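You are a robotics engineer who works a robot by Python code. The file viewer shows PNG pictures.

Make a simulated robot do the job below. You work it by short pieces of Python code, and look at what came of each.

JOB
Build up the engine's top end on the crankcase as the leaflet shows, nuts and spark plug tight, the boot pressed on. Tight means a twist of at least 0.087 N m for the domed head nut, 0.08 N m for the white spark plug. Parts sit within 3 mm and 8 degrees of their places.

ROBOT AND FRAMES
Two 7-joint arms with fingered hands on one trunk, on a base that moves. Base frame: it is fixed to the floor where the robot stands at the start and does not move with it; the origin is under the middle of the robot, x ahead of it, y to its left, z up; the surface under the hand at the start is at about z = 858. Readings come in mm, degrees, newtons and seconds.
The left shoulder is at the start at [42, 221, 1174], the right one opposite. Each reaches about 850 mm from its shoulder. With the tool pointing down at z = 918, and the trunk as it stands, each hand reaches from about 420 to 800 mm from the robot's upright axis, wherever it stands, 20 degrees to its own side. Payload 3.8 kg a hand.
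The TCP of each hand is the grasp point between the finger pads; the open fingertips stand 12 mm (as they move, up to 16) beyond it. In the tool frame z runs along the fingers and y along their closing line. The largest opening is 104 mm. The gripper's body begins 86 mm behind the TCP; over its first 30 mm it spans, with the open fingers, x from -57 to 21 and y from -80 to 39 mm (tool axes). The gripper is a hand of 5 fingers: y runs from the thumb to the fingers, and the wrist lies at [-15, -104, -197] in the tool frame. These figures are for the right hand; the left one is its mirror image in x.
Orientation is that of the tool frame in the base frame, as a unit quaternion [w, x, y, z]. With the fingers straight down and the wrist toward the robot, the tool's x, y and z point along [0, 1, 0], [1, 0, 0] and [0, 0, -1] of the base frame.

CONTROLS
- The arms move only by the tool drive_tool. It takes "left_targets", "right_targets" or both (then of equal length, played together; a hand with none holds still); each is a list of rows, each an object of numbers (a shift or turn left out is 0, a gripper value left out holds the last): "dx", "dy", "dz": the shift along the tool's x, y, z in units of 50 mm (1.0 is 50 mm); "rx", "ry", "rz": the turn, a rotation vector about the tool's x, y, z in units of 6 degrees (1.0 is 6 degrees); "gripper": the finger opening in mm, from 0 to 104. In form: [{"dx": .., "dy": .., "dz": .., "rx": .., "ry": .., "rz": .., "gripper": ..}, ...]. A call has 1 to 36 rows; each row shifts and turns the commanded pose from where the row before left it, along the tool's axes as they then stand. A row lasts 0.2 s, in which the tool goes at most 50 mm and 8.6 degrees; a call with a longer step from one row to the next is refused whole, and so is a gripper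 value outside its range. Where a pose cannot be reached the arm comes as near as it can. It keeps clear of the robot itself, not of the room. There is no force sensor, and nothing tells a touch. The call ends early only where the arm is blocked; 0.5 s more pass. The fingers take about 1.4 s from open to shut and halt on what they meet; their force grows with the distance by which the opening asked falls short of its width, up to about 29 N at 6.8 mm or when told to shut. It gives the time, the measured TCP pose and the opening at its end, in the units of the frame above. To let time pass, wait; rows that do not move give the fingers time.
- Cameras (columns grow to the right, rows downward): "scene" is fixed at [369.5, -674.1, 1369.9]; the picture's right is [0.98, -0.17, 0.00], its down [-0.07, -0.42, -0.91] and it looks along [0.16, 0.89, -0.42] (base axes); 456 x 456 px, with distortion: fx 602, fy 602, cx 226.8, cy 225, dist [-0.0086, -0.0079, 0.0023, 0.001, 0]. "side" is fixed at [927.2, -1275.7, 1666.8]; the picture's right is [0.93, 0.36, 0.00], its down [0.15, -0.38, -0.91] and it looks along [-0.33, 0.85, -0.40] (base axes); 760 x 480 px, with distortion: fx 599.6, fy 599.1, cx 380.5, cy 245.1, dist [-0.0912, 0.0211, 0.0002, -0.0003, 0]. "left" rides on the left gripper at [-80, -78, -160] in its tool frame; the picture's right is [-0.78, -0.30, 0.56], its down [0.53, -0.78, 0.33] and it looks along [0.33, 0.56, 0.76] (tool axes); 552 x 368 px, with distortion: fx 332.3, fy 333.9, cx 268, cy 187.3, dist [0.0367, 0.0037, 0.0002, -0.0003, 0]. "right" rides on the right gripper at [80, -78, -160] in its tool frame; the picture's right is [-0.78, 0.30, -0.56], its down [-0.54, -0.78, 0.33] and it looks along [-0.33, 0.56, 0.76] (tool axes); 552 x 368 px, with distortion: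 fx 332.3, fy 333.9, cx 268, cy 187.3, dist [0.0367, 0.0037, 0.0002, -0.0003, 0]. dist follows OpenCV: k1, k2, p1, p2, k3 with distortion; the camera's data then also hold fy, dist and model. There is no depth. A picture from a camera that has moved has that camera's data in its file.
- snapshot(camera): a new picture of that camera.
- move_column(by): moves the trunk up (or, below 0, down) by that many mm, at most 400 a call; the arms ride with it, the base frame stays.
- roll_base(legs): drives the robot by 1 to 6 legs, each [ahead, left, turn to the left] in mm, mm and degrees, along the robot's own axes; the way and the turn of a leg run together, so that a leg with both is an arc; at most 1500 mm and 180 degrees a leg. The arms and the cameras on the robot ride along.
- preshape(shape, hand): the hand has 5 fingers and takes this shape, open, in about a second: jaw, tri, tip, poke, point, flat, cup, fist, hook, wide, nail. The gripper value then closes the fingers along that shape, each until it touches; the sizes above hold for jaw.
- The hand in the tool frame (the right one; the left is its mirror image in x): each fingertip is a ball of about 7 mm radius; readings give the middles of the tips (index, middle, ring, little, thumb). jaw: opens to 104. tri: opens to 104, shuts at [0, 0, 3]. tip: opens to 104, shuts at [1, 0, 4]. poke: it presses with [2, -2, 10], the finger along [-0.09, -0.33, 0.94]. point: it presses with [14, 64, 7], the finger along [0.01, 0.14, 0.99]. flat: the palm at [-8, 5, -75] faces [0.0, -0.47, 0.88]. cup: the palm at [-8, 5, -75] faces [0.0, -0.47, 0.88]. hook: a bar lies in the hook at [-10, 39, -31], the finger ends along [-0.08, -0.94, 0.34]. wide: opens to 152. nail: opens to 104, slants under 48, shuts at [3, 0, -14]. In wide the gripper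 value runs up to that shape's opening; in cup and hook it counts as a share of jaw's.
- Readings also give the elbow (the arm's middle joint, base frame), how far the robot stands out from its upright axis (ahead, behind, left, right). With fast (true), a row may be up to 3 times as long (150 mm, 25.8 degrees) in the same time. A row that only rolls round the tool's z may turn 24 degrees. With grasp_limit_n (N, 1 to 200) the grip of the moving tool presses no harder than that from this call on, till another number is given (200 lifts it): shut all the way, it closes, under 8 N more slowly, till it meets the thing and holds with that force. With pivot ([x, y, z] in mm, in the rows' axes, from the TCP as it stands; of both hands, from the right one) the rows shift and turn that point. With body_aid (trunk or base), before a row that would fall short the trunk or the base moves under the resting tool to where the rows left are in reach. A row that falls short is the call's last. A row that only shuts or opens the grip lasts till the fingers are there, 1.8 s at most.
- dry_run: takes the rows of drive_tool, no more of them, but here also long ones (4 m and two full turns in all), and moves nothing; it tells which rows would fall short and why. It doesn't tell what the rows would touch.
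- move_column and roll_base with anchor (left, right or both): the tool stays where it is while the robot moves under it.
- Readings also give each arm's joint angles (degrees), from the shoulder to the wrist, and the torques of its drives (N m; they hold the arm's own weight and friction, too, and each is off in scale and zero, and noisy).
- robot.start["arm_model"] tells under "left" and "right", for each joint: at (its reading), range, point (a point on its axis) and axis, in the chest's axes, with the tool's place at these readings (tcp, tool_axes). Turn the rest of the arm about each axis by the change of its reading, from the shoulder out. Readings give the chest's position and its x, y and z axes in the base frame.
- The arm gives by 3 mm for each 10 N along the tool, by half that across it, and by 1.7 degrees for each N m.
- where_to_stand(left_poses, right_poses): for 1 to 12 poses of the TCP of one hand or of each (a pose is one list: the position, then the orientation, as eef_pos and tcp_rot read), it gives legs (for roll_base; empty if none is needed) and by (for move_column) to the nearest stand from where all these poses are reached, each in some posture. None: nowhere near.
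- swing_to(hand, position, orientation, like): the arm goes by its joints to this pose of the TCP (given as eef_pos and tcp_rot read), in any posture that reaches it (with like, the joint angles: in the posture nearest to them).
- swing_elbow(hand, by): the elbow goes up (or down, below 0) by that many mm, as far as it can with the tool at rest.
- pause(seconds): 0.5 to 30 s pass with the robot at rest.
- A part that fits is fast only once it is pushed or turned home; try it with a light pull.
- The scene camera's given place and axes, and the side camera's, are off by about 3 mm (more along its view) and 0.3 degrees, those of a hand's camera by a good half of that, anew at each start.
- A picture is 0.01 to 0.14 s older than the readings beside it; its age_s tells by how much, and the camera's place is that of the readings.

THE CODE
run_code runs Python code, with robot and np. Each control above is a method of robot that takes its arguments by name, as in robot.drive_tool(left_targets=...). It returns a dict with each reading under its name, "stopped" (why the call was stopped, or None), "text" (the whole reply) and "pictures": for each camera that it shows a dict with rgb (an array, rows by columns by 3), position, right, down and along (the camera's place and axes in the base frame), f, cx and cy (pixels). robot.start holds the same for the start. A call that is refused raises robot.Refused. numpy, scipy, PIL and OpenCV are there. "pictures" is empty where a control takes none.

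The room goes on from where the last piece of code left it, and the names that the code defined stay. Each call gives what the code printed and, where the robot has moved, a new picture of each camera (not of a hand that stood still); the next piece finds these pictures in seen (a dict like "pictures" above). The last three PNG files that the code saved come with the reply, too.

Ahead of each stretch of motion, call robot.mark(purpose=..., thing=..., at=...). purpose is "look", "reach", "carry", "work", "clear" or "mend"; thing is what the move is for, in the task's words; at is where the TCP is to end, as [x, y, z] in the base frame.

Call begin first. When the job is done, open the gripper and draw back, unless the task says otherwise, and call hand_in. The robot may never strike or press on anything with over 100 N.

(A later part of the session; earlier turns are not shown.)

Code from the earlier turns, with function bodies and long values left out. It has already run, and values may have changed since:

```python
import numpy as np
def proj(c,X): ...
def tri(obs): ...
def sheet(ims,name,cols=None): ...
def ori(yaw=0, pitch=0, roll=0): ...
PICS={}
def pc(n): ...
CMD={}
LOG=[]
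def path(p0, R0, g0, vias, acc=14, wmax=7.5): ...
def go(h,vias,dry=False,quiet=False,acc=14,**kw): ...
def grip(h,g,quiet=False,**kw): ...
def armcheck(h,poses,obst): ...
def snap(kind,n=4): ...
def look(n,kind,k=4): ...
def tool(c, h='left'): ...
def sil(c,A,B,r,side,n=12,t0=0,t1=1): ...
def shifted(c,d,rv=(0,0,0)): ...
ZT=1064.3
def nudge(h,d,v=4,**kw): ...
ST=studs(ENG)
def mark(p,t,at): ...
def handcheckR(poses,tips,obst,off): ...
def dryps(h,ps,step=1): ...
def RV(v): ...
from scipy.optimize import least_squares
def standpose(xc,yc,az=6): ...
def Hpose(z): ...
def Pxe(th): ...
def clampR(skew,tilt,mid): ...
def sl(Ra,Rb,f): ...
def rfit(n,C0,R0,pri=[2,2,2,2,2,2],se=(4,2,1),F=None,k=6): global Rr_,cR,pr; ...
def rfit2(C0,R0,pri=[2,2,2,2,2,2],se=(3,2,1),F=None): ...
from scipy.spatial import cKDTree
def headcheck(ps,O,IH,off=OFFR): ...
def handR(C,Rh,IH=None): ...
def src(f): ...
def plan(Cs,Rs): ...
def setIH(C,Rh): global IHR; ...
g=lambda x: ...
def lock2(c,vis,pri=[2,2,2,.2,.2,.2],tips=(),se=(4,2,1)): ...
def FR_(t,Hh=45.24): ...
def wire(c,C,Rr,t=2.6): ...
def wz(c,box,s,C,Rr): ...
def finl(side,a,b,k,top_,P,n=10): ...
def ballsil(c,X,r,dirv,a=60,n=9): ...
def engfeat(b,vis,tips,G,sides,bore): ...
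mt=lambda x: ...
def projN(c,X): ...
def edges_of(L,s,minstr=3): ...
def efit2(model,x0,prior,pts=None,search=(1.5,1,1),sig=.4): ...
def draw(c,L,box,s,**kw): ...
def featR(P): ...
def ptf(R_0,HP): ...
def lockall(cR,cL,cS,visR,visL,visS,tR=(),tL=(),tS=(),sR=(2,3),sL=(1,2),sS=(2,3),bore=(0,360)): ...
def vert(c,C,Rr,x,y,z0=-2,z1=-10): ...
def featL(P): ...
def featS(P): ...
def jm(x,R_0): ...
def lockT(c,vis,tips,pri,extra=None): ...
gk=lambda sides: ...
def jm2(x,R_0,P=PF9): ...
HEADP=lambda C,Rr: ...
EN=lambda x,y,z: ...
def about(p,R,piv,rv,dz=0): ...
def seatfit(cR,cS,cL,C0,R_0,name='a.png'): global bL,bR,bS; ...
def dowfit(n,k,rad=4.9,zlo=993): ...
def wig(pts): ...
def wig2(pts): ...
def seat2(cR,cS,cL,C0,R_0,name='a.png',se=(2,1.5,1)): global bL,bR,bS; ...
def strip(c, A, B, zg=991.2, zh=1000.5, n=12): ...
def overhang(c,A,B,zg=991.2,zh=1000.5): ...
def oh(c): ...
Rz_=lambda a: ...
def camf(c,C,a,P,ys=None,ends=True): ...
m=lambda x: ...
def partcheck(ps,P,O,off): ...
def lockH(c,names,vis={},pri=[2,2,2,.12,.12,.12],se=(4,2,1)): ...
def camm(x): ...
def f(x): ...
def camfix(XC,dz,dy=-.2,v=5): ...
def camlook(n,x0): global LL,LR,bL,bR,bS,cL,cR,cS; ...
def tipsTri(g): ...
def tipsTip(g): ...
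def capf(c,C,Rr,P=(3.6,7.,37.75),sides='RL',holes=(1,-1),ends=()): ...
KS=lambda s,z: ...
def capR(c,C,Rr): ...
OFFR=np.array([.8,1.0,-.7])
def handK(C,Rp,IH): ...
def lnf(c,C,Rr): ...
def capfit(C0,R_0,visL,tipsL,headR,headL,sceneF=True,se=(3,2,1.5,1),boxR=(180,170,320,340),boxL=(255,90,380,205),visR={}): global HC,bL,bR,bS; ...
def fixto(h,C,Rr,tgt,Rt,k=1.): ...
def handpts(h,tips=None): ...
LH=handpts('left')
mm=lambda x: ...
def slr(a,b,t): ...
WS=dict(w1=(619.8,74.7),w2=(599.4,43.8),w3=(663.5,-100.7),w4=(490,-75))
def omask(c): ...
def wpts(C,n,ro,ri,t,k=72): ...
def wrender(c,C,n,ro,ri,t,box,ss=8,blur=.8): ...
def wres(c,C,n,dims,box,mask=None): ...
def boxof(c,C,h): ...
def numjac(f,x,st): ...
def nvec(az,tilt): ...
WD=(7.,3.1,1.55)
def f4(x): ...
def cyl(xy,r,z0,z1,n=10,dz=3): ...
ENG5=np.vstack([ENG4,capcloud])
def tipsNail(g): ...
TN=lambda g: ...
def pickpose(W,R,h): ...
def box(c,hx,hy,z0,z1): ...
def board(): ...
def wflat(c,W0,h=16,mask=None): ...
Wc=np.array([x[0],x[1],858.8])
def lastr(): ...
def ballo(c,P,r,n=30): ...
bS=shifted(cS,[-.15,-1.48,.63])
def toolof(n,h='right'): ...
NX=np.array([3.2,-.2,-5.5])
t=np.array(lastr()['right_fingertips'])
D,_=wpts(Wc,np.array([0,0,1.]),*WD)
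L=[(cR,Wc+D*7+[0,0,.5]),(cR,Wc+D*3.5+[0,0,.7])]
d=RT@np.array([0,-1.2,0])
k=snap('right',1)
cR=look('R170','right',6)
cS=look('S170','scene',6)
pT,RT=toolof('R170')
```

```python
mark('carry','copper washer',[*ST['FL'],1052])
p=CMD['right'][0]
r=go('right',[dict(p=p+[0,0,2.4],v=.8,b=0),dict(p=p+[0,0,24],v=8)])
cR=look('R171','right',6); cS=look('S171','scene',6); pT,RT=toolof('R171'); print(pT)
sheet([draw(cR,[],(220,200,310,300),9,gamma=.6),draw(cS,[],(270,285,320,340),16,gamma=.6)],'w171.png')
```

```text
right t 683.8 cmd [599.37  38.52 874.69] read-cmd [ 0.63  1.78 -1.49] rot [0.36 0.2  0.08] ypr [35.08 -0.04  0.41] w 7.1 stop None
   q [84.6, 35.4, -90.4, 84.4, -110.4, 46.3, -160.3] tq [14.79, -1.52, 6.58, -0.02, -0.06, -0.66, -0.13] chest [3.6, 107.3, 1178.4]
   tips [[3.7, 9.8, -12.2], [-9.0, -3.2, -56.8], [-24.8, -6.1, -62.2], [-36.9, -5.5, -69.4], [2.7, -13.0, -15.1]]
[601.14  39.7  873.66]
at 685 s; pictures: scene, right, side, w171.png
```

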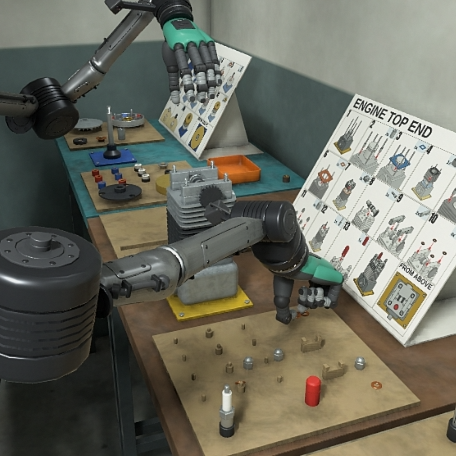

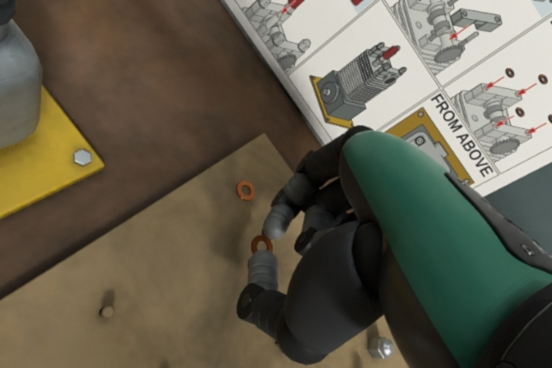

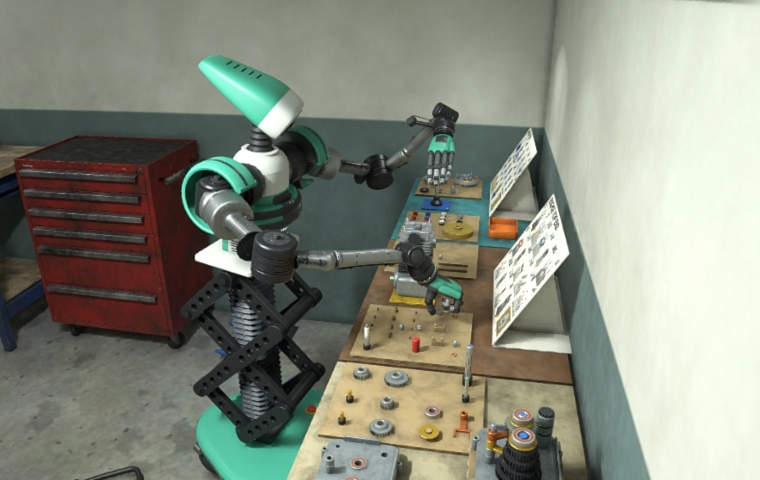

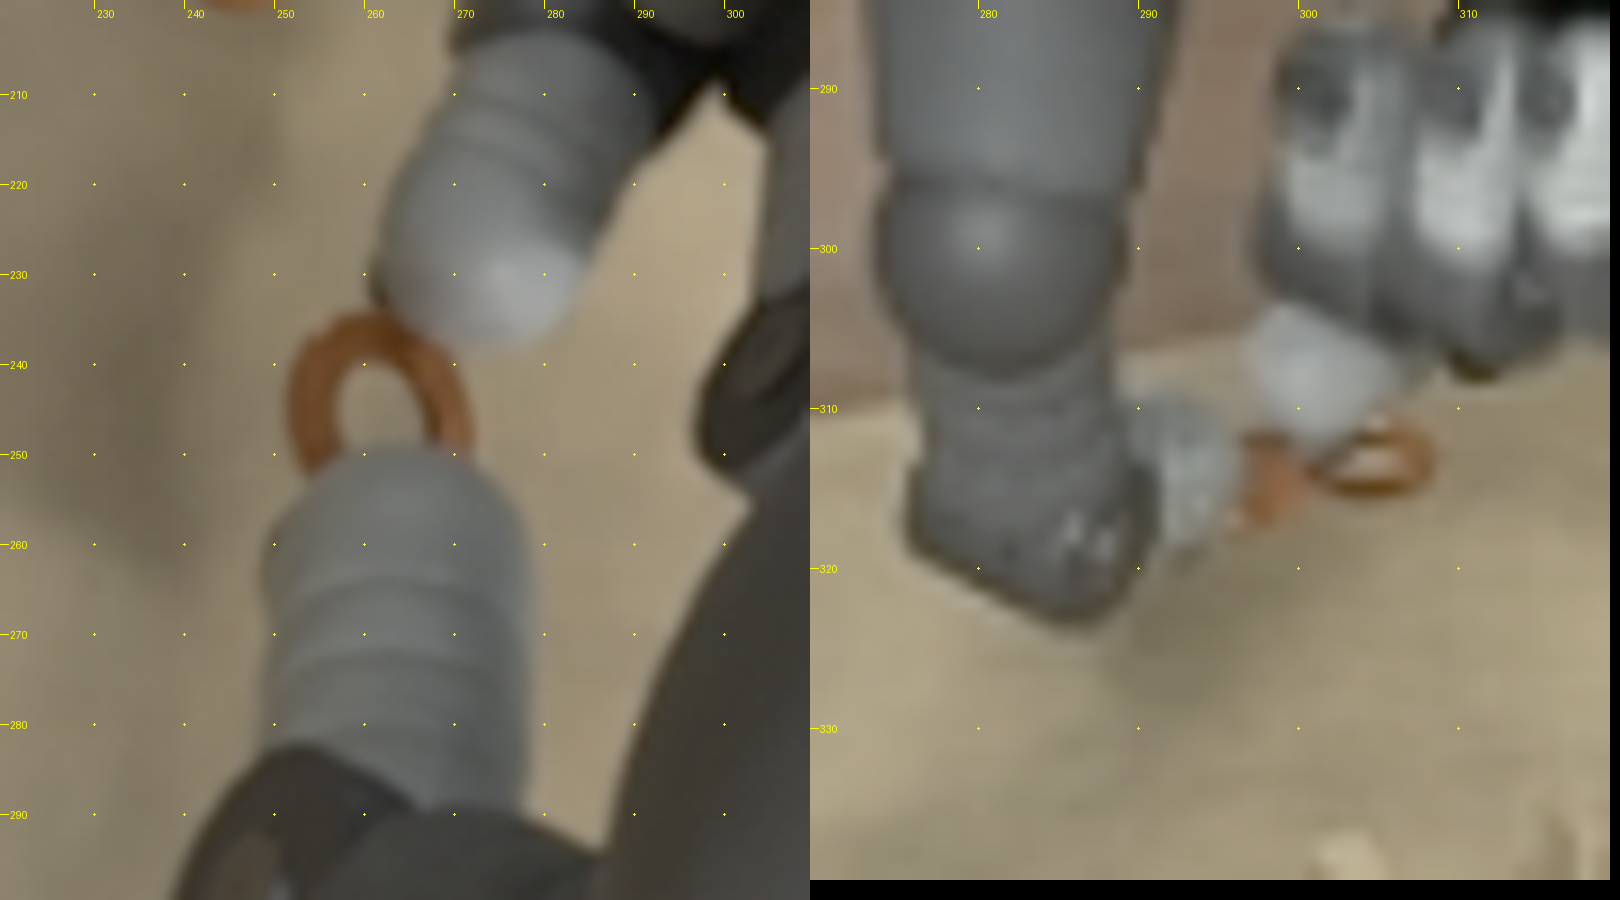

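```python
def tipmask(c,pT,RT,t,box,grow=.6):
    yy,xx=np.mgrid[box[1]:box[3],box[0]:box[2]]; m=np.ones(yy.shape)
    a=c['rgb'][box[1]:box[3],box[0]:box[2]].astype(float); sat=(a[...,0]-a[...,2])/(a.sum(2)+1)*3
    return m,sat
def wfitT(c,pT,RT,x0,prior,excl,h=18,extra=[]):
    # x: centre in tool, tilt about tool x,y ; excl: list of (u,v,r) pixel discs left out
    b=boxof(c,pT+RT@np.array(x0[:3]),h); yy,xx=np.mgrid[b[1]:b[3],b[0]:b[2]]; m=np.ones(yy.shape)
    for u,v,r_ in excl: m*=(np.hypot(xx-u,yy-v)>r_)
    nn=lambda x:RT@RV([x[3],x[4],0])@np.array([0,0,-1.])
    f=lambda x:np.r_[wres(c,pT+RT@x[:3],nn(x),(7.03,3.1,1.55),b,m)*3,(x-x0)/prior]
    s=least_squares(f,np.array(x0,float),jac=lambda x:numjac(f,x,[.1,.1,.1,1,1])); sd=np.sqrt(np.diag(np.linalg.inv(s.jac.T@s.jac))); print('washer in tool',s.x.round(2),'sd',sd.round(2),round(s.cost,1))
    return s.x,pT+RT@s.x[:3],nn(s.x)
x,Wp,Wn=wfitT(cR,pT,RT,np.array([3.4,-1.3,-6.5,0,0]),np.array([3,3,1.5,15,15]),[(263.5,264,17),(273,226,14),(255,268,12)])
D,_=wpts(Wp,Wn,*WD); bS=shifted(cS,[-.15,-1.48,.63]); t=np.array(lastr()['right_fingertips'])
L=[(c,Wp+D*r_+Wn*z) for c in(cR,bS) for r_,z in((7,.4),(3.5,.7))]+[ballo(c,pT+RT@t[i],7) for i in(0,4) for c in(cR,bS)]
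sheet([draw(cR,L,(235,210,295,280),13,gamma=.6),draw(bS,L,(280,295,315,330),26,gamma=.6)],'w171b.png')
```

```text
washer in tool [ 2.05 -0.41 -3.93 -0.82  4.68] sd [0.63 0.7  1.32 2.69 1.94] 45.2
at 685 s; pictures: w171b.png
```

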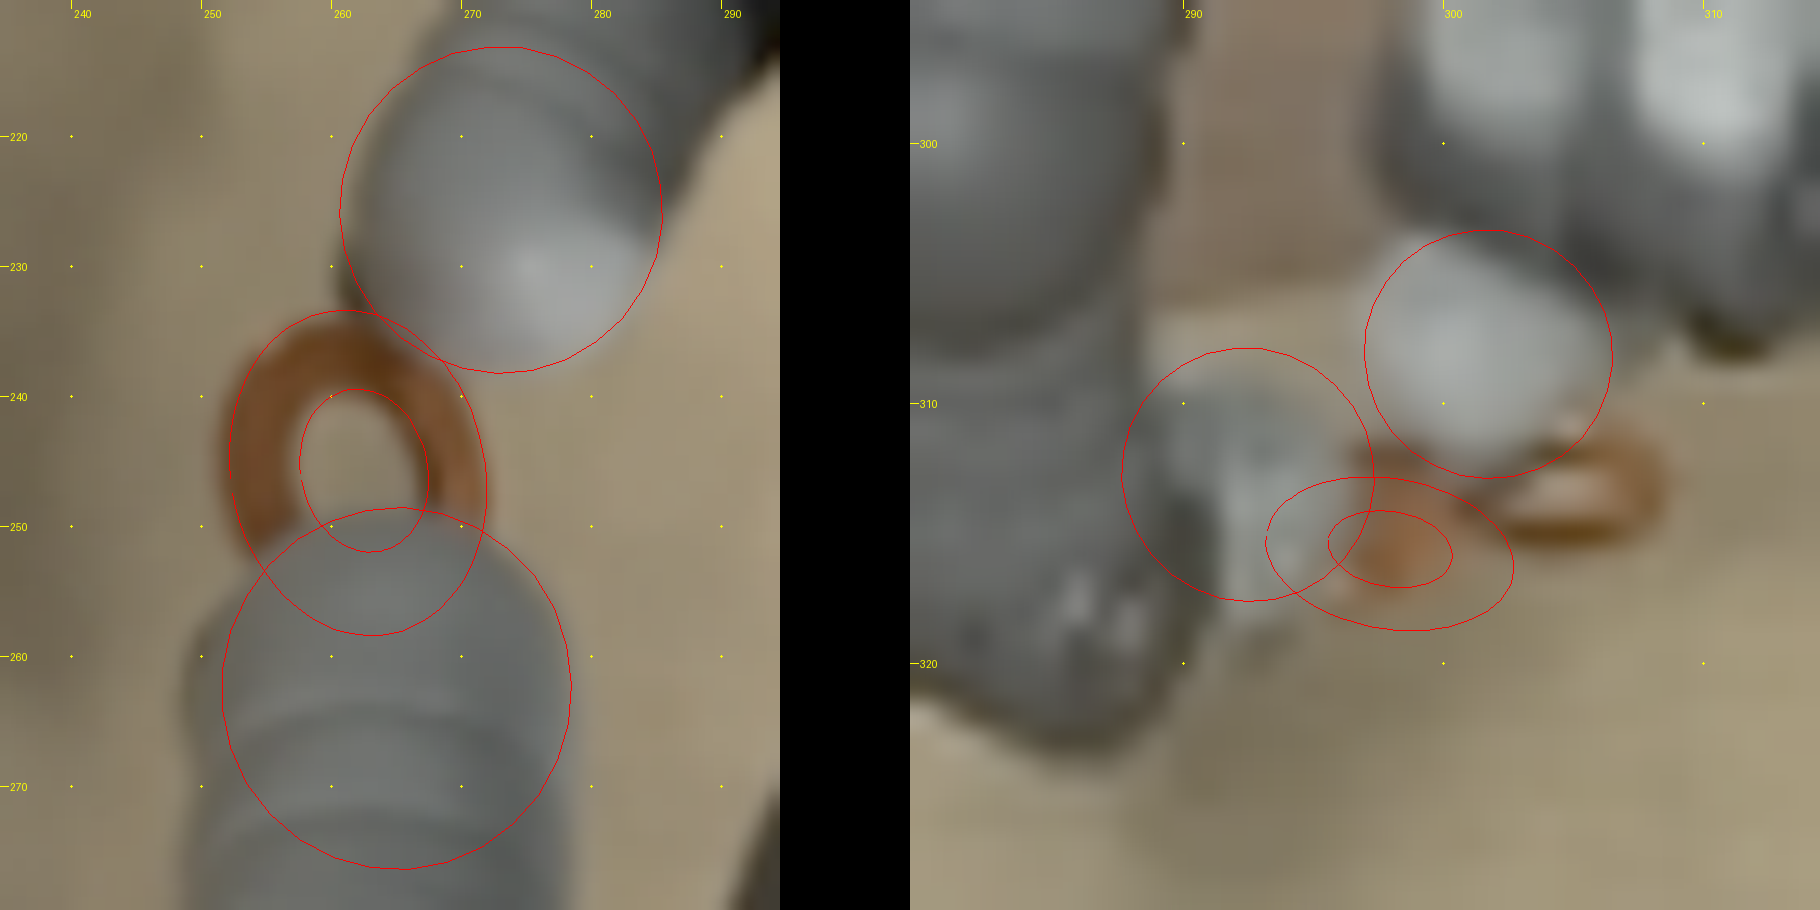

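```python
WT=np.array([3.4,-1.9,-6.7])
def holdpose(P,R,WT): return np.array(P,float)-R@WT-OFFR
Rp=ori(30,0); ph=holdpose([*ST['FL'],ZT+5.5],Rp,WT); R0_=CMD['right'][1]; p=CMD['right'][0]
vi=[dict(p=p+[-2,0,60],R=R0_,v=20,b=25),dict(p=np.array([590,55,1050.]),R=R0_,v=28,b=40),dict(p=np.array([540,150,1100.]),R=slr(R0_,Rp,.7),v=26,b=35),dict(p=ph+[0,0,20],R=Rp,v=16,b=10),dict(p=ph,R=Rp,v=6)]
ps=path(*CMD['right'],0,vi); print(len(ps),dryps('right',ps).split('\n')[0]); armcheck('right',ps,ENG5); armcheck('right',ps,LH); print(handcheckR(ps[:-3],TN(8),ENG5,OFFR),handcheckR([(ph-[0,0,11],Rp,0)],TN(8),ENG5,OFFR))
```

```text
21 every row is in reach
{'fore': 125, 'wrist': 102, 'cam': 41, 'upper': 305} q [ 106.   16.  -86.   94. -109.   72. -128.] e 0.1
{'fore': 130, 'wrist': 84, 'cam': 69, 'upper': 422} q [ 106.   16.  -86.   94. -109.   72. -128.] e 0.1
(np.float64(24.9), 17, 19, array([ 497.,  215., 1062.])) (np.float64(0.3), 0, 19, array([ 497.,  215., 1062.]))
at 688 s; pictures: scene, side
```

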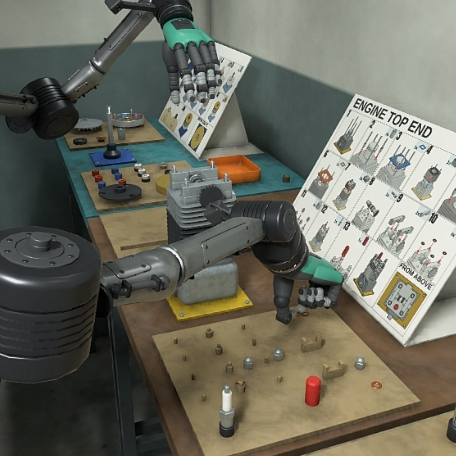

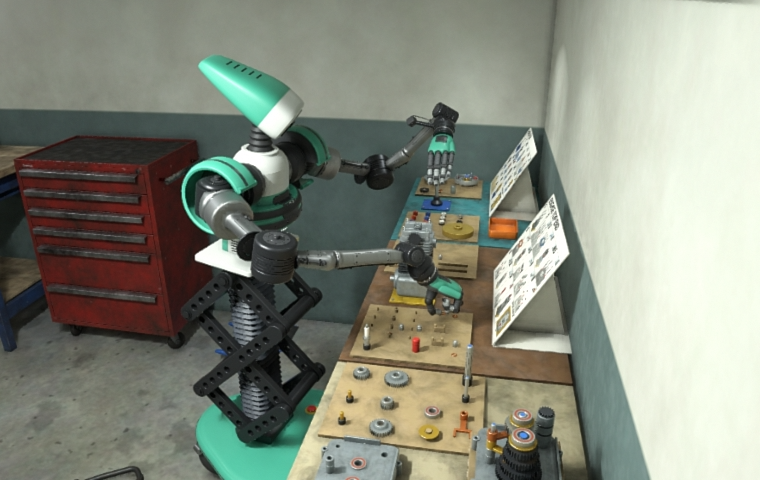

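```python
r=go('right',vi)
cR=look('R172','right',6); cS=look('S172','scene',6); cL=look('L172','left',6); pT,RT=toolof('R172'); print(pT,pT-CMD['right'][0])
Wp=pT+RT@WT; Wn=np.array([0,0,1.]); D,_=wpts(Wp,Wn,*WD); bS=shifted(cS,[-.15,-1.48,.63]); bL=shifted(cL,[-.2,1.3,1.1],[.03,.06,-.02])
def studL(c,k,z0=1054,z1=1061): return [(c,sil(c,[*ST[k],z0],[*ST[k],z1],2.75,sd,6)) for sd in(1,-1)]+[ballsil(c,[*ST[k],ZT-3],3,np.array([0,0,1.]))]
L=[(c,Wp+D*r_) for c in(cR,bS,bL) for r_ in(7,3.5)]+[l for c in(cR,bS,bL) for l in studL(c,'FL')]
sheet([draw(cR,L,(215,205,295,295),9,gamma=.7),draw(bL,L,tuple(boxof(bL,Wp,30)),13,gamma=.7),draw(bS,L,tuple(boxof(bS,Wp,18)),16,gamma=.7)],'w172.png')
```

```text
right t 694.3 cmd [ 501.52  213.66 1063.8 ] read-cmd [0.78 0.94 0.  ] rot [0.02 0.26 0.41] ypr [30.41  0.21  0.14] w 6.4 stop None
   q [105.8, 15.5, -86.0, 93.5, -108.6, 71.5, -128.4] tq [14.4, -0.58, 6.71, -1.61, -0.41, -0.45, -0.07] chest [3.6, 107.2, 1178.4]
   tips [[2.6, 8.2, -13.2], [-7.8, -4.1, -53.5], [-24.6, -5.6, -61.5], [-36.6, -7.3, -67.7], [3.1, -13.6, -14.0]]
[ 501.33  214.68 1063.98] [-0.19  1.02  0.18]
at 697 s; pictures: scene, right, side
```

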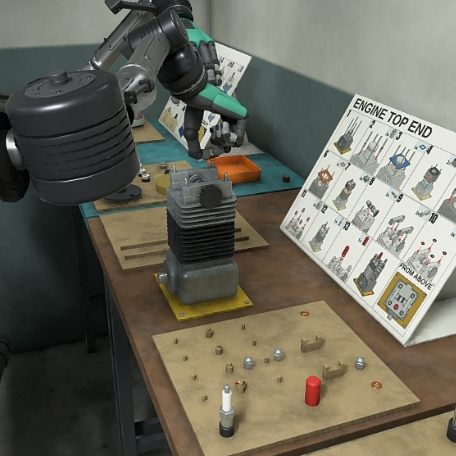

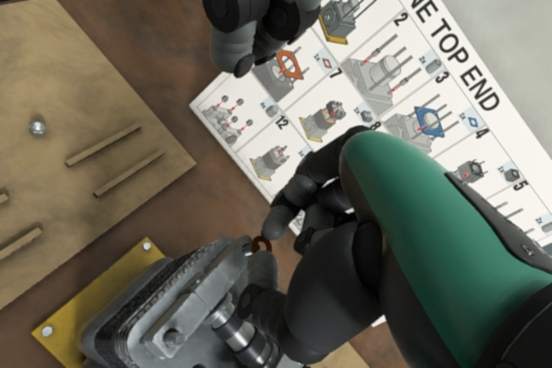

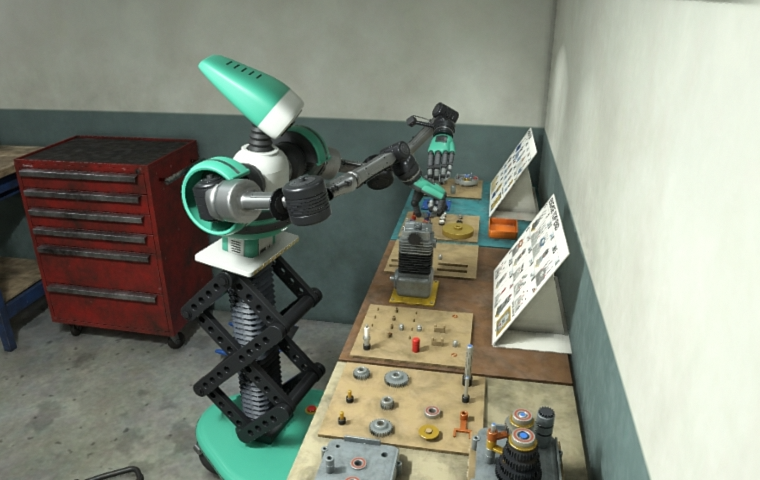

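View /workdir/runs/start0/w172.png

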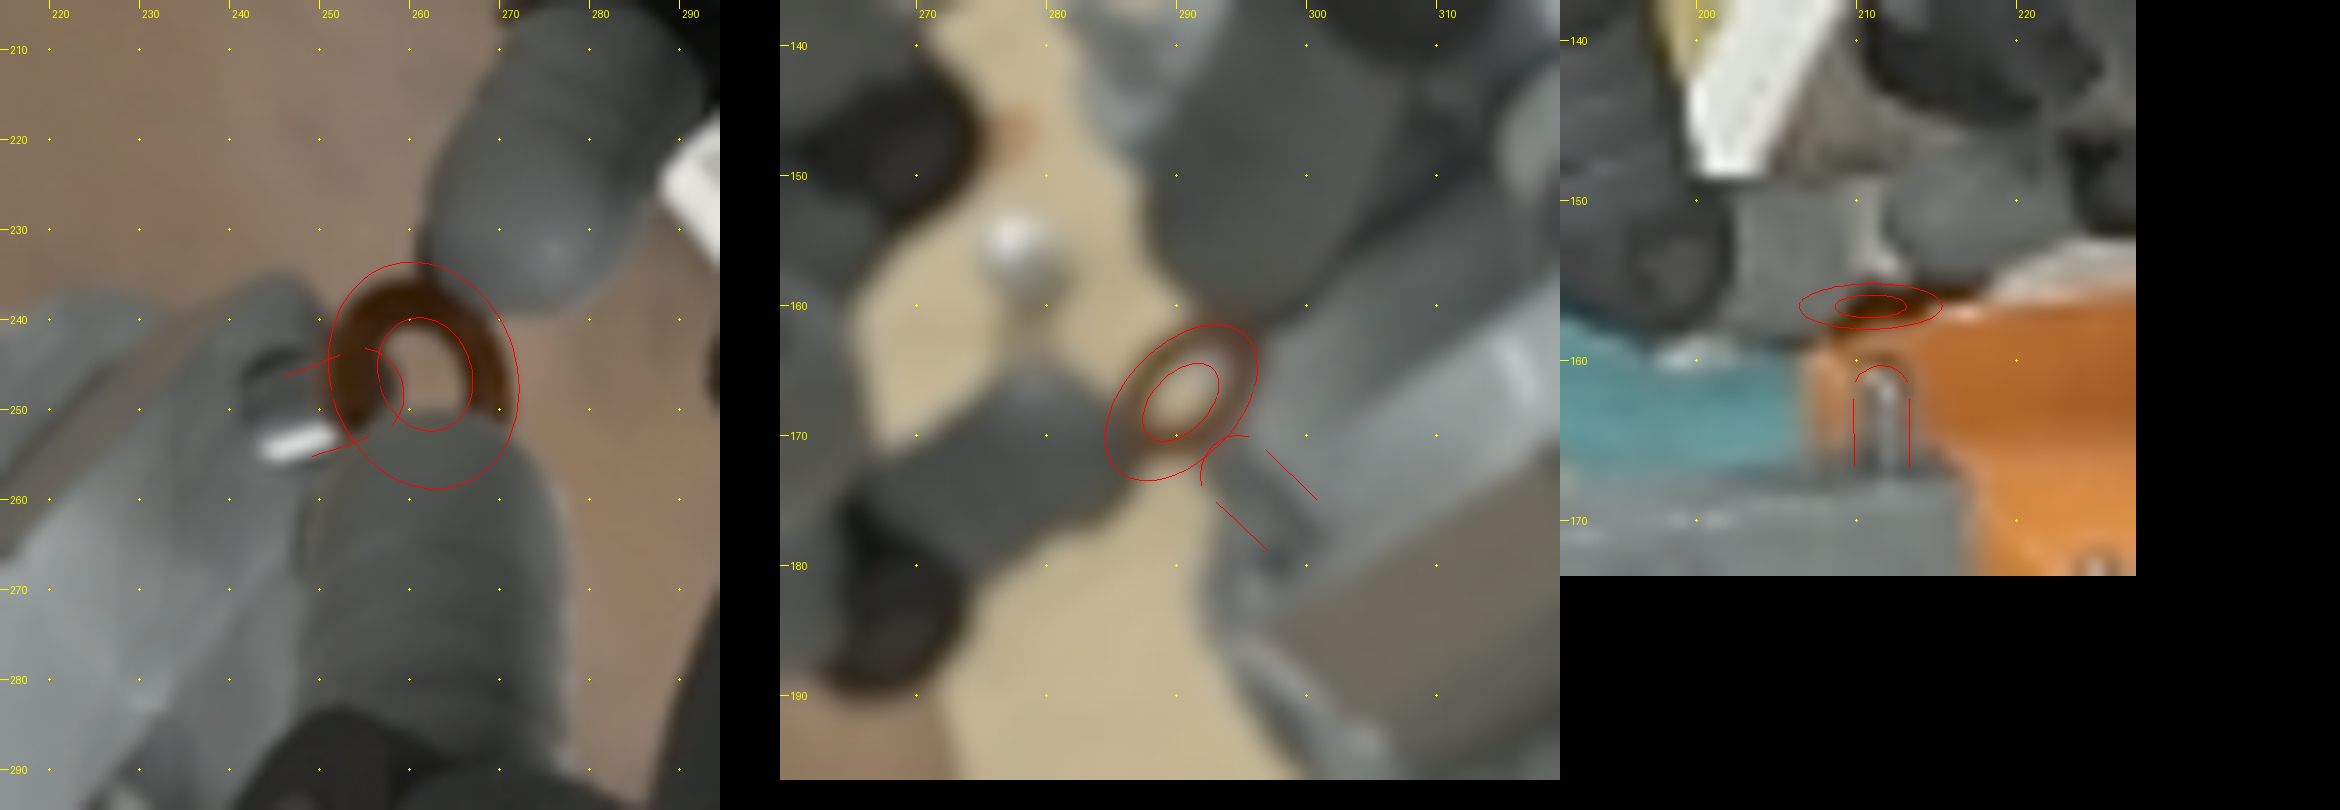

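```python
Wm=tri([(cR,(261.2,247.4)),(bL,(290.3,167.2)),(bS,(211.4,157.0))]); print(Wm,Wm[0]-[*ST['FL'],ZT])
Wm=Wm[0]; d=np.array([*ST['FL'],ZT+.3])-Wm
r=nudge('right',d,v=3)
def wview(n,k,WT=WT,name=None):
    global cR,cS,cL,pT,RT,bS,bL
    cR=look('R%d'%n,'right',5); cS=look('S%d'%n,'scene',5); cL=look('L%d'%n,'left',5); pT,RT=toolof('R%d'%n); print('tool',pT,pT-CMD['right'][0])
    Wp=pT+RT@WT; D,_=wpts(Wp,np.array([0,0,1.]),*WD); bS=shifted(cS,[-.15,-1.48,.63]); bL=shifted(cL,[-.2,1.3,1.1],[.03,.06,-.02]); print('pred off',Wp-[*ST[k],ZT],[proj(c,Wp).round(1) for c in(cR,bL,bS)])
    L=[(c,Wp+D*r_) for c in(cR,bS,bL) for r_ in(7,3.5)]+[l for c in(cR,bS,bL) for l in studL(c,k)]
    B=[(cR,(228,218,288,278),10),(bL,tuple(boxof(bL,Wp,20)),15),(bS,tuple(boxof(bS,Wp,15)),20)]
    sheet([draw(c,LL,b,s,gamma=.65) for LL in([],L) for c,b,s in B],name or 'w%d.png'%n,3)
WT=(Wm-pT)@RT; print(WT)
wview(173,'FL',WT)
```

```text
(array([ 497.9 ,  216.06, 1070.02]), array([ 0.39, -0.15,  0.43,  0.15, -0.47,  0.16])) [-1.08 -0.59  5.72]
right t 699.5 cmd [ 502.6   214.26 1058.38] read-cmd [ 0.6   1.14 -0.78] rot [0.02 0.26 0.41] ypr [30.41  0.21  0.14] w 6.4 stop None
   q [105.3, 15.2, -86.5, 93.2, -109.2, 70.9, -128.4] tq [13.12, -1.09, 6.17, -1.73, -0.54, -0.6, -0.06] chest [3.7, 107.4, 1178.4]
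   tips [[2.6, 8.2, -13.2], [-7.8, -4.1, -53.5], [-24.6, -5.6, -61.5], [-36.6, -7.3, -67.7], [3.1, -13.6, -14.0]]
[ 2.94 -2.26 -6.04]
tool [ 504.65  215.43 1057.59] [ 2.05  1.17 -0.79]
pred off [ 2.24  0.14 -0.66] [array([261.6, 247.3]), array([291.7, 172.8]), array([213. , 160.8])]
at 702 s; pictures: scene, right, side, w173.png
```

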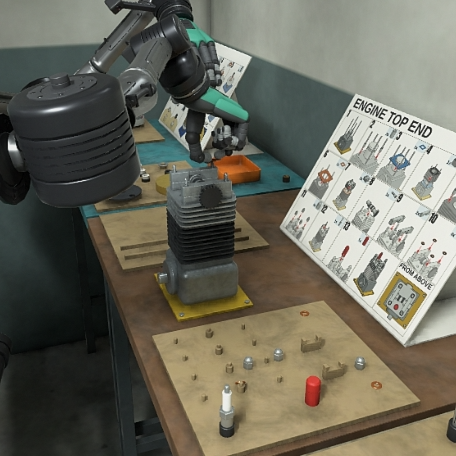

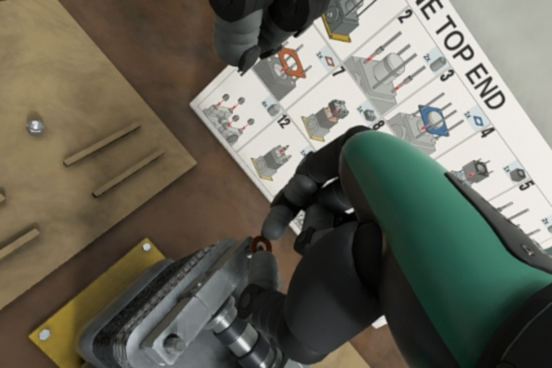

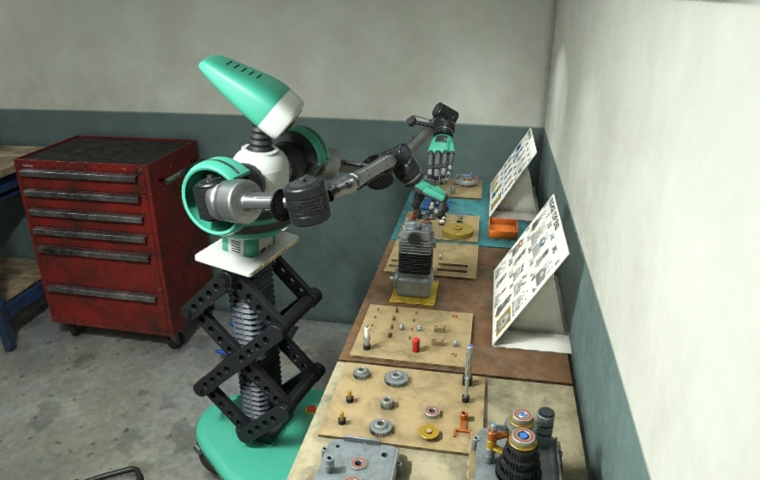

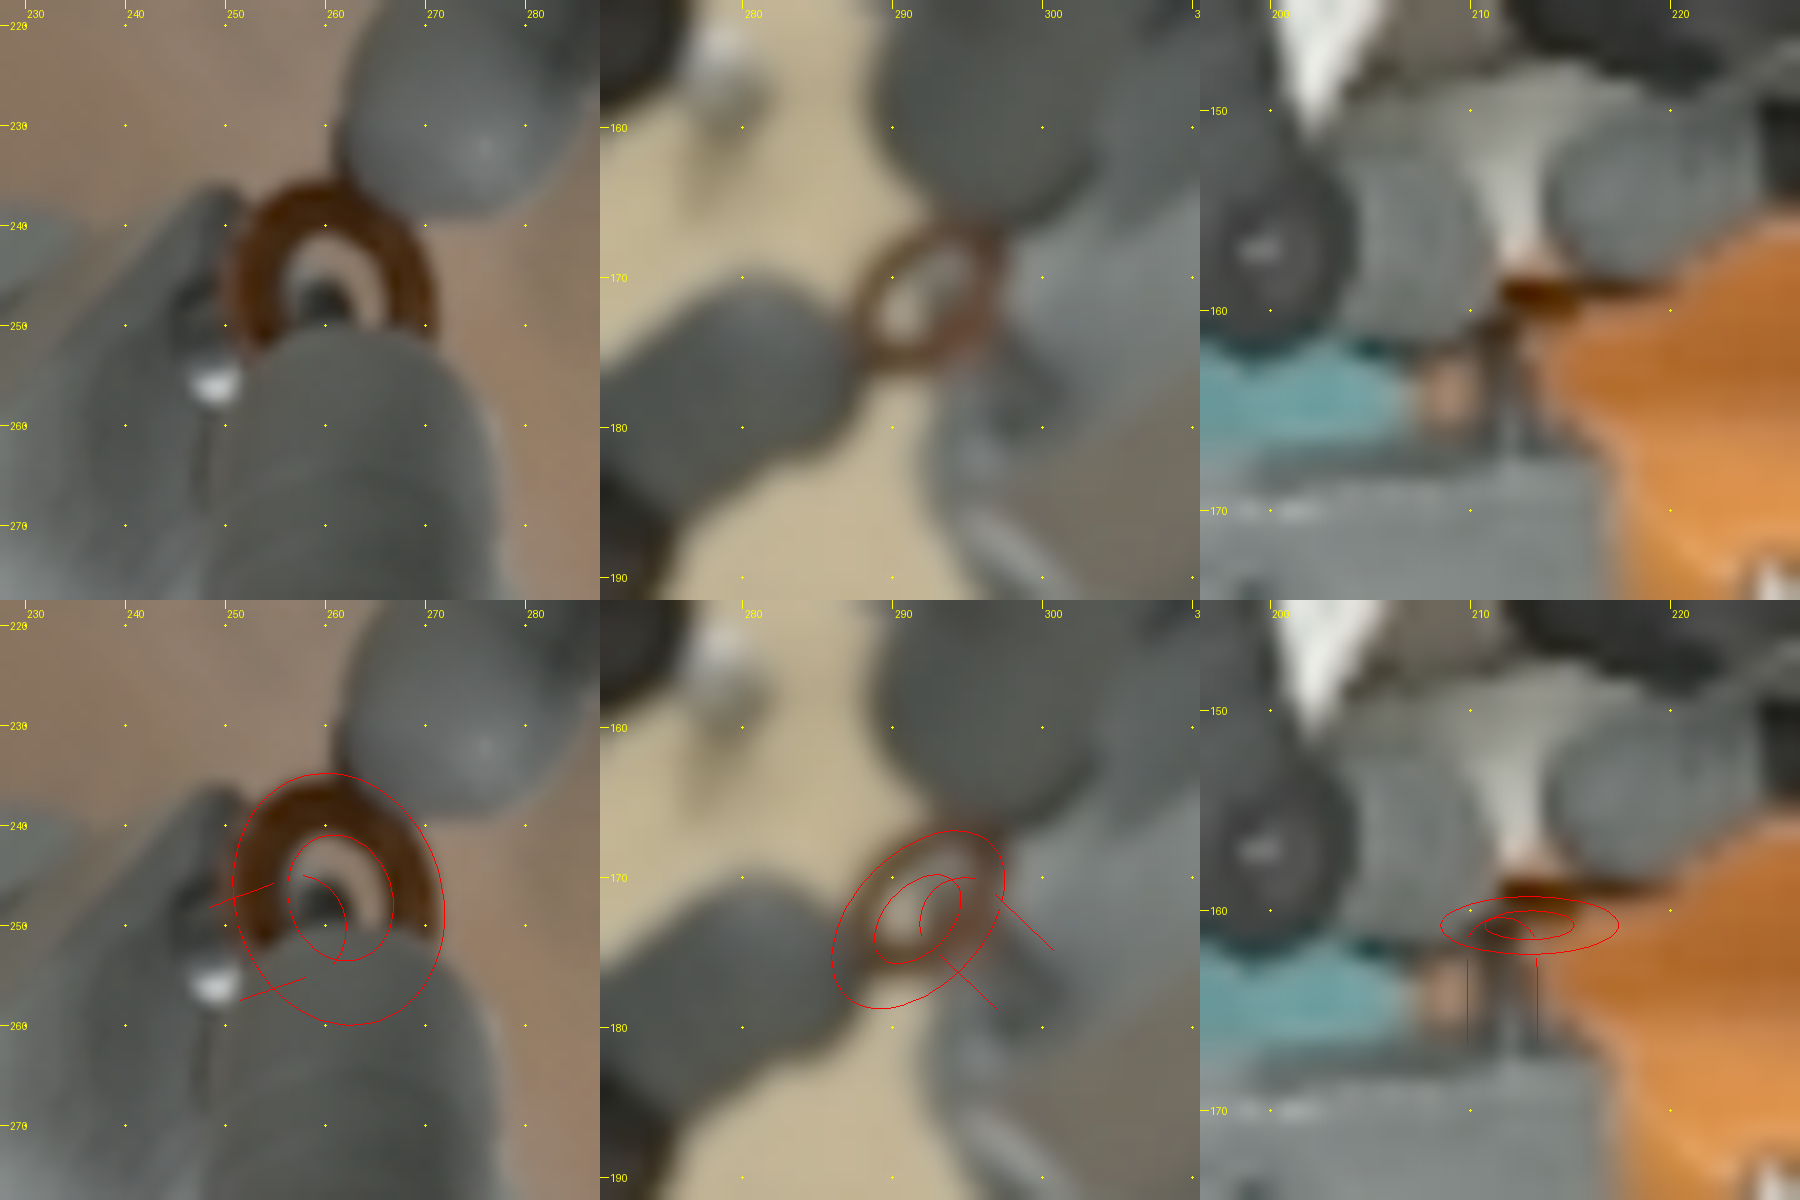

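```python
def woff(k,obs,studobs={}):
    # obs: {cam:(u,v)} washer centre; studobs: pixel offset actual-predicted of the stud in that camera
    O=[(c,np.array(uv)-studobs.get(i,(0,0))) for i,(c,uv) in enumerate(obs)]
    X,res=tri(O); print('off',X-[*ST[k],ZT],res); return X
X=woff('FL',[(cR,(261.1,247.3)),(bL,(292.3,171.6)),(bS,(212.8,160.0))],{0:(.6,0.2),2:(.2,0)})
X2=woff('FL',[(bL,(292.3,171.6)),(bS,(212.8,160.0))],{1:(.2,0)})
```

```text
off [0.89 0.7  0.55] [ 0.12  0.13 -0.18  0.36 -0.52 -0.03]
off [1.07 0.01 0.36] [-0.26  0.03 -0.35  0.21]
at 702 s; pictures: none, as the robot has not moved
```

```python
p=CMD['right'][0]
r=go('right',[dict(p=p+[-.8,-.5,-1],v=1.2,b=0),dict(p=p+[-.8,-.5,-5.2],v=1.6)])
wview(174,'FL',WT)
```

```text
right t 705.0 cmd [ 501.8   213.76 1053.18] read-cmd [0.5  2.14 0.32] rot [0.11 0.2  0.25] ypr [30.25  0.11  0.2 ] w 6.5 stop None
   q [104.9, 15.4, -86.9, 93.7, -109.7, 70.6, -127.8] tq [13.17, -1.17, 6.48, -1.93, -0.48, -0.58, -0.13] chest [3.7, 107.3, 1178.4]
   tips [[3.0, 9.6, -13.6], [-7.8, -4.1, -53.5], [-24.6, -5.6, -61.5], [-36.6, -7.3, -67.7], [2.8, -12.4, -15.2]]
tool [ 503.6   214.02 1053.57] [1.8  0.27 0.39]
pred off [ 1.2  -1.23 -4.68] [array([261.6, 247.3]), array([294.7, 173.5]), array([212.5, 163.5])]
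at 707 s; pictures: scene, right, side, w174.png
```

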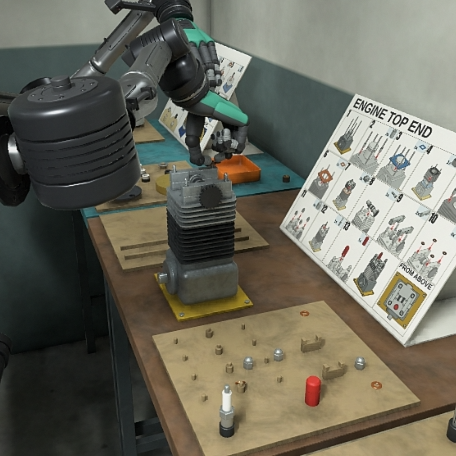

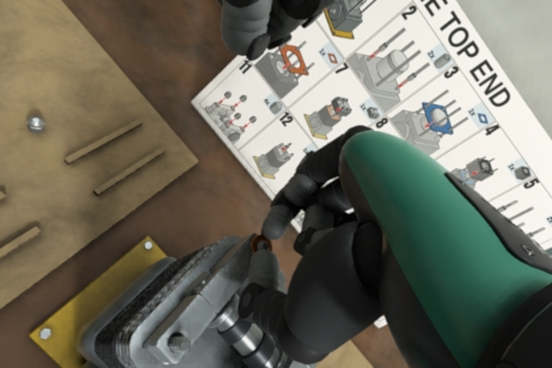

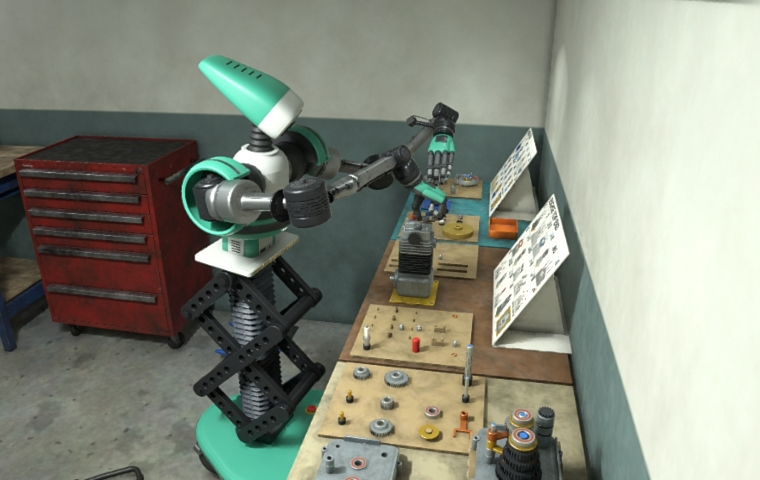

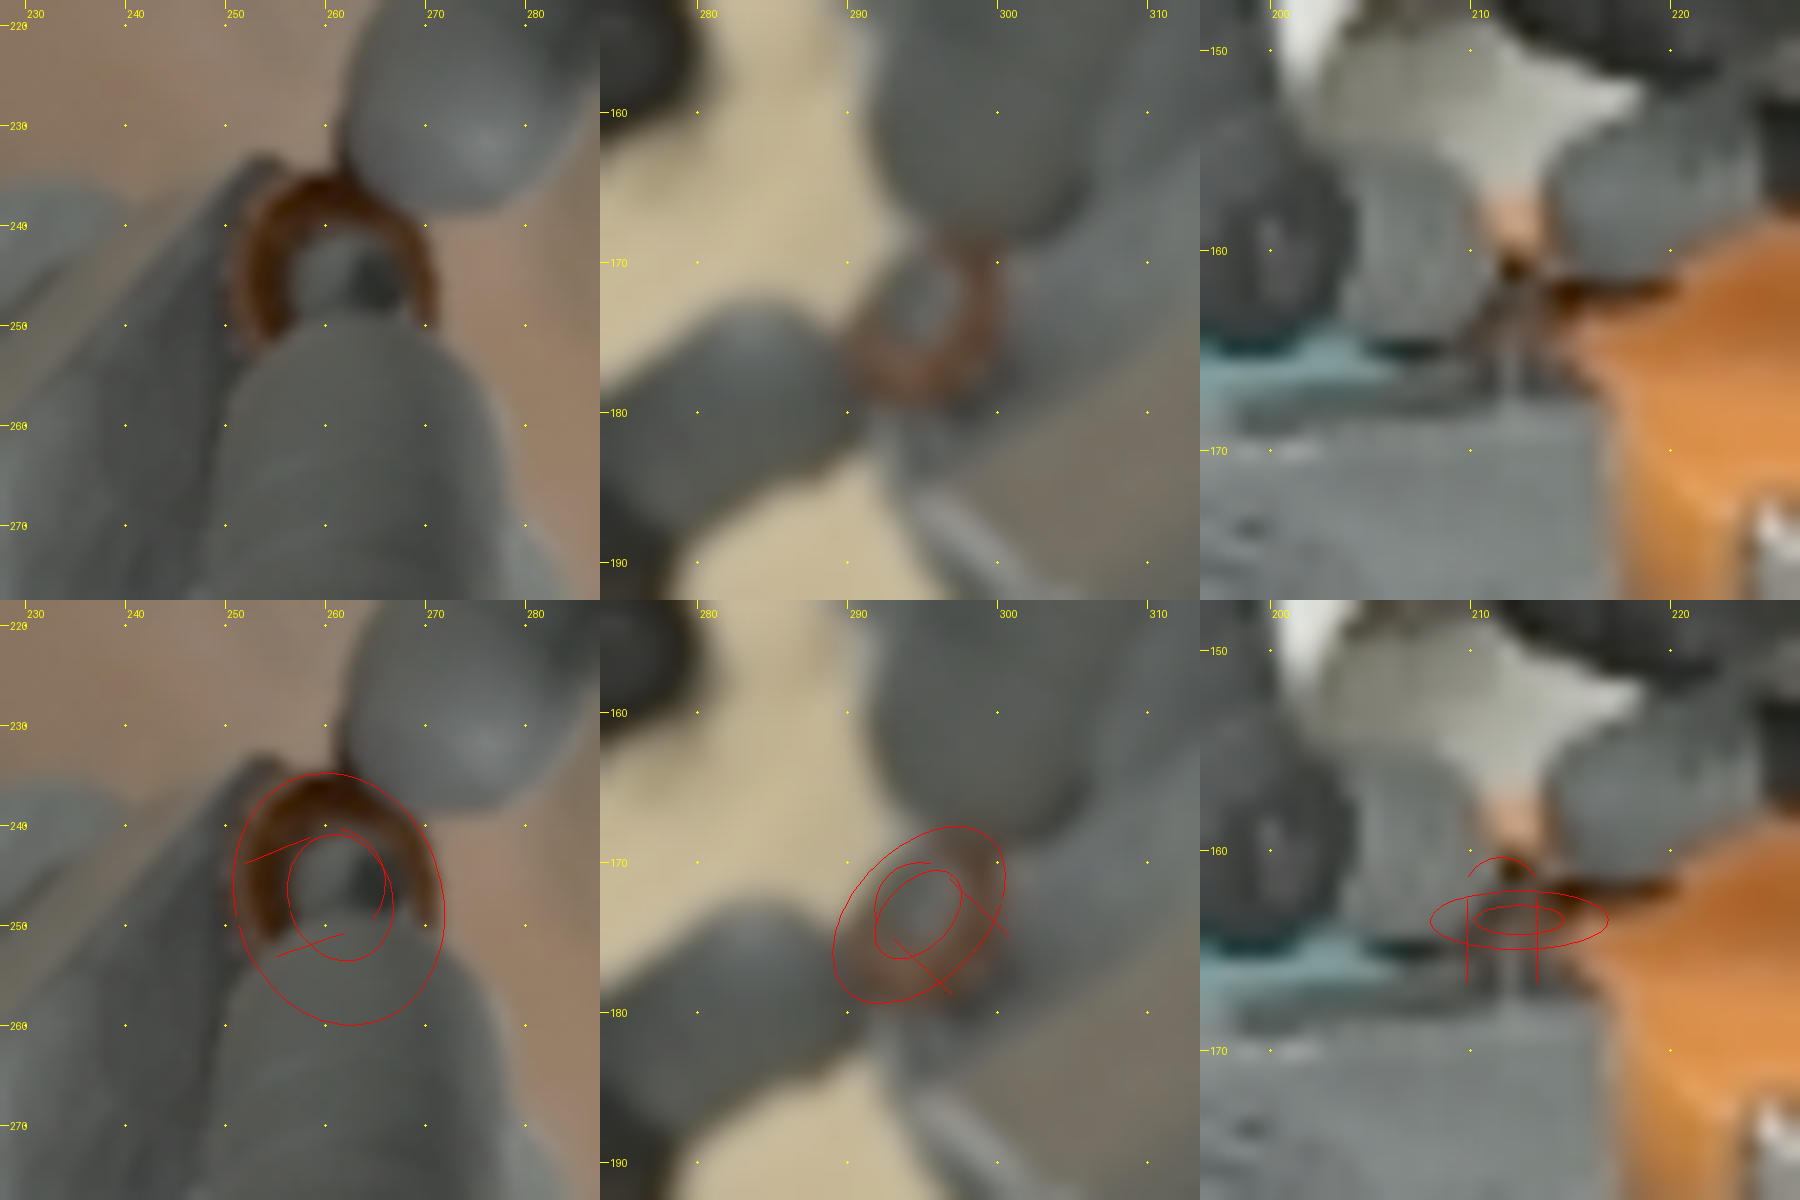

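```python
mark('clear','copper washer',CMD['right'][0]+[0,0,25])
p=CMD['right'][0]
r=go('right',[dict(p=p+[0,0,-1.5],v=1.5)]) if False else None
r=grip('right',24)
wview(175,'FL',WT)
WS['w1']=(620.2,75.7); NX=np.array([3.3,-.6,-5.5])
T5=cKDTree(ENG5)
for yw in (37,39,40):
    Rw=ori(yw,0); pw=pickpose(WS['w1'],Rw,3); R0_=CMD['right'][1]
    vi=[dict(p=p+[0,0,30],R=R0_,g=24,v=12,b=12),dict(p=np.array([560,140,1090.]),R=slr(R0_,Rw,.4),v=26,b=35),dict(p=np.array([622,66,1000.]),R=Rw,v=28,b=35),dict(p=pw+[2,-3,40],R=Rw,v=24,b=15),dict(p=pw,R=Rw,v=8)]
    ps=path(*CMD['right'],24,vi); print(yw,len(ps),dryps('right',ps+[(pw-[0,0,5],Rw,24)]).split('\n')[0])
    armcheck('right',ps+[(pw-[0,0,5],Rw,24)],ENG5); dd=[T5.query(q+R_@[80,-78,-160.]) for q,R_,_ in ps]; print(np.round([a for a,b in dd]),ENG5[dd[-1][1]]); print(handcheckR(ps[3:],TN(24),ENG5,OFFR))
```

```text
right t 708.5 cmd [ 501.8   213.76 1053.18] read-cmd [0.8  2.24 0.02] rot [0.11 0.2  0.25] ypr [30.25  0.11  0.2 ] w 24.1 stop None
   q [104.9, 15.4, -86.9, 93.7, -109.7, 70.6, -127.9] tq [13.96, -0.9, 6.37, -1.81, -0.45, -0.48, -0.11] chest [3.6, 107.3, 1178.4]
   tips [[3.4, 19.4, -13.8], [-8.0, -4.0, -47.7], [-24.9, -6.6, -55.8], [-35.6, -8.2, -62.6], [2.7, -21.1, -15.4]]
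tool [ 503.62  214.02 1053.59] [1.82 0.26 0.4 ]
pred off [ 1.21 -1.24 -4.67] [array([261.6, 247.3]), array([294.7, 173.5]), array([212.5, 163.5])]
37 22 every row is in reach
{'fore': 98, 'wrist': 92, 'cam': 16, 'upper': 305} q [  83.   27.  -91.   74. -109.   44. -165.] e 0.0
[170. 181. 187. 186. 185. 186. 180. 166. 151. 135. 121. 107.  91.  73.  59.  50.  49.  48.  47.  46.  46.  46.] [ 495.77  132.11 1023.77]
(np.float64(31.7), 1, 19, array([ 513.,  158., 1062.]))
39 22 every row is in reach
{'fore': 102, 'wrist': 94, 'cam': 20, 'upper': 305} q [  83.   27.  -90.   73. -107.   44. -169.] e 0.0
[170. 181. 187. 186. 185. 187. 180. 166. 151. 136. 122. 108.  93.  75.  62.  54.  52.  51.  50.  50.  50.  50.] [ 495.77  132.11 1023.77]
(np.float64(31.7), 1, 19, array([ 513.,  158., 1062.]))
40 22 every row is in reach
{'fore': 103, 'wrist': 95, 'cam': 21, 'upper': 305} q [  83.   27.  -90.   72. -106.   44. -171.] e 0.0
[170. 181. 187. 186. 185. 187. 180. 166. 151. 136. 123. 109.  94.  77.  63.  55.  54.  53.  52.  52.  51.  51.] [ 495.77  132.11 1023.77]
(np.float64(31.7), 1, 19, array([ 513.,  158., 1062.]))
at 713 s; pictures: scene, right, side, w175.png
```

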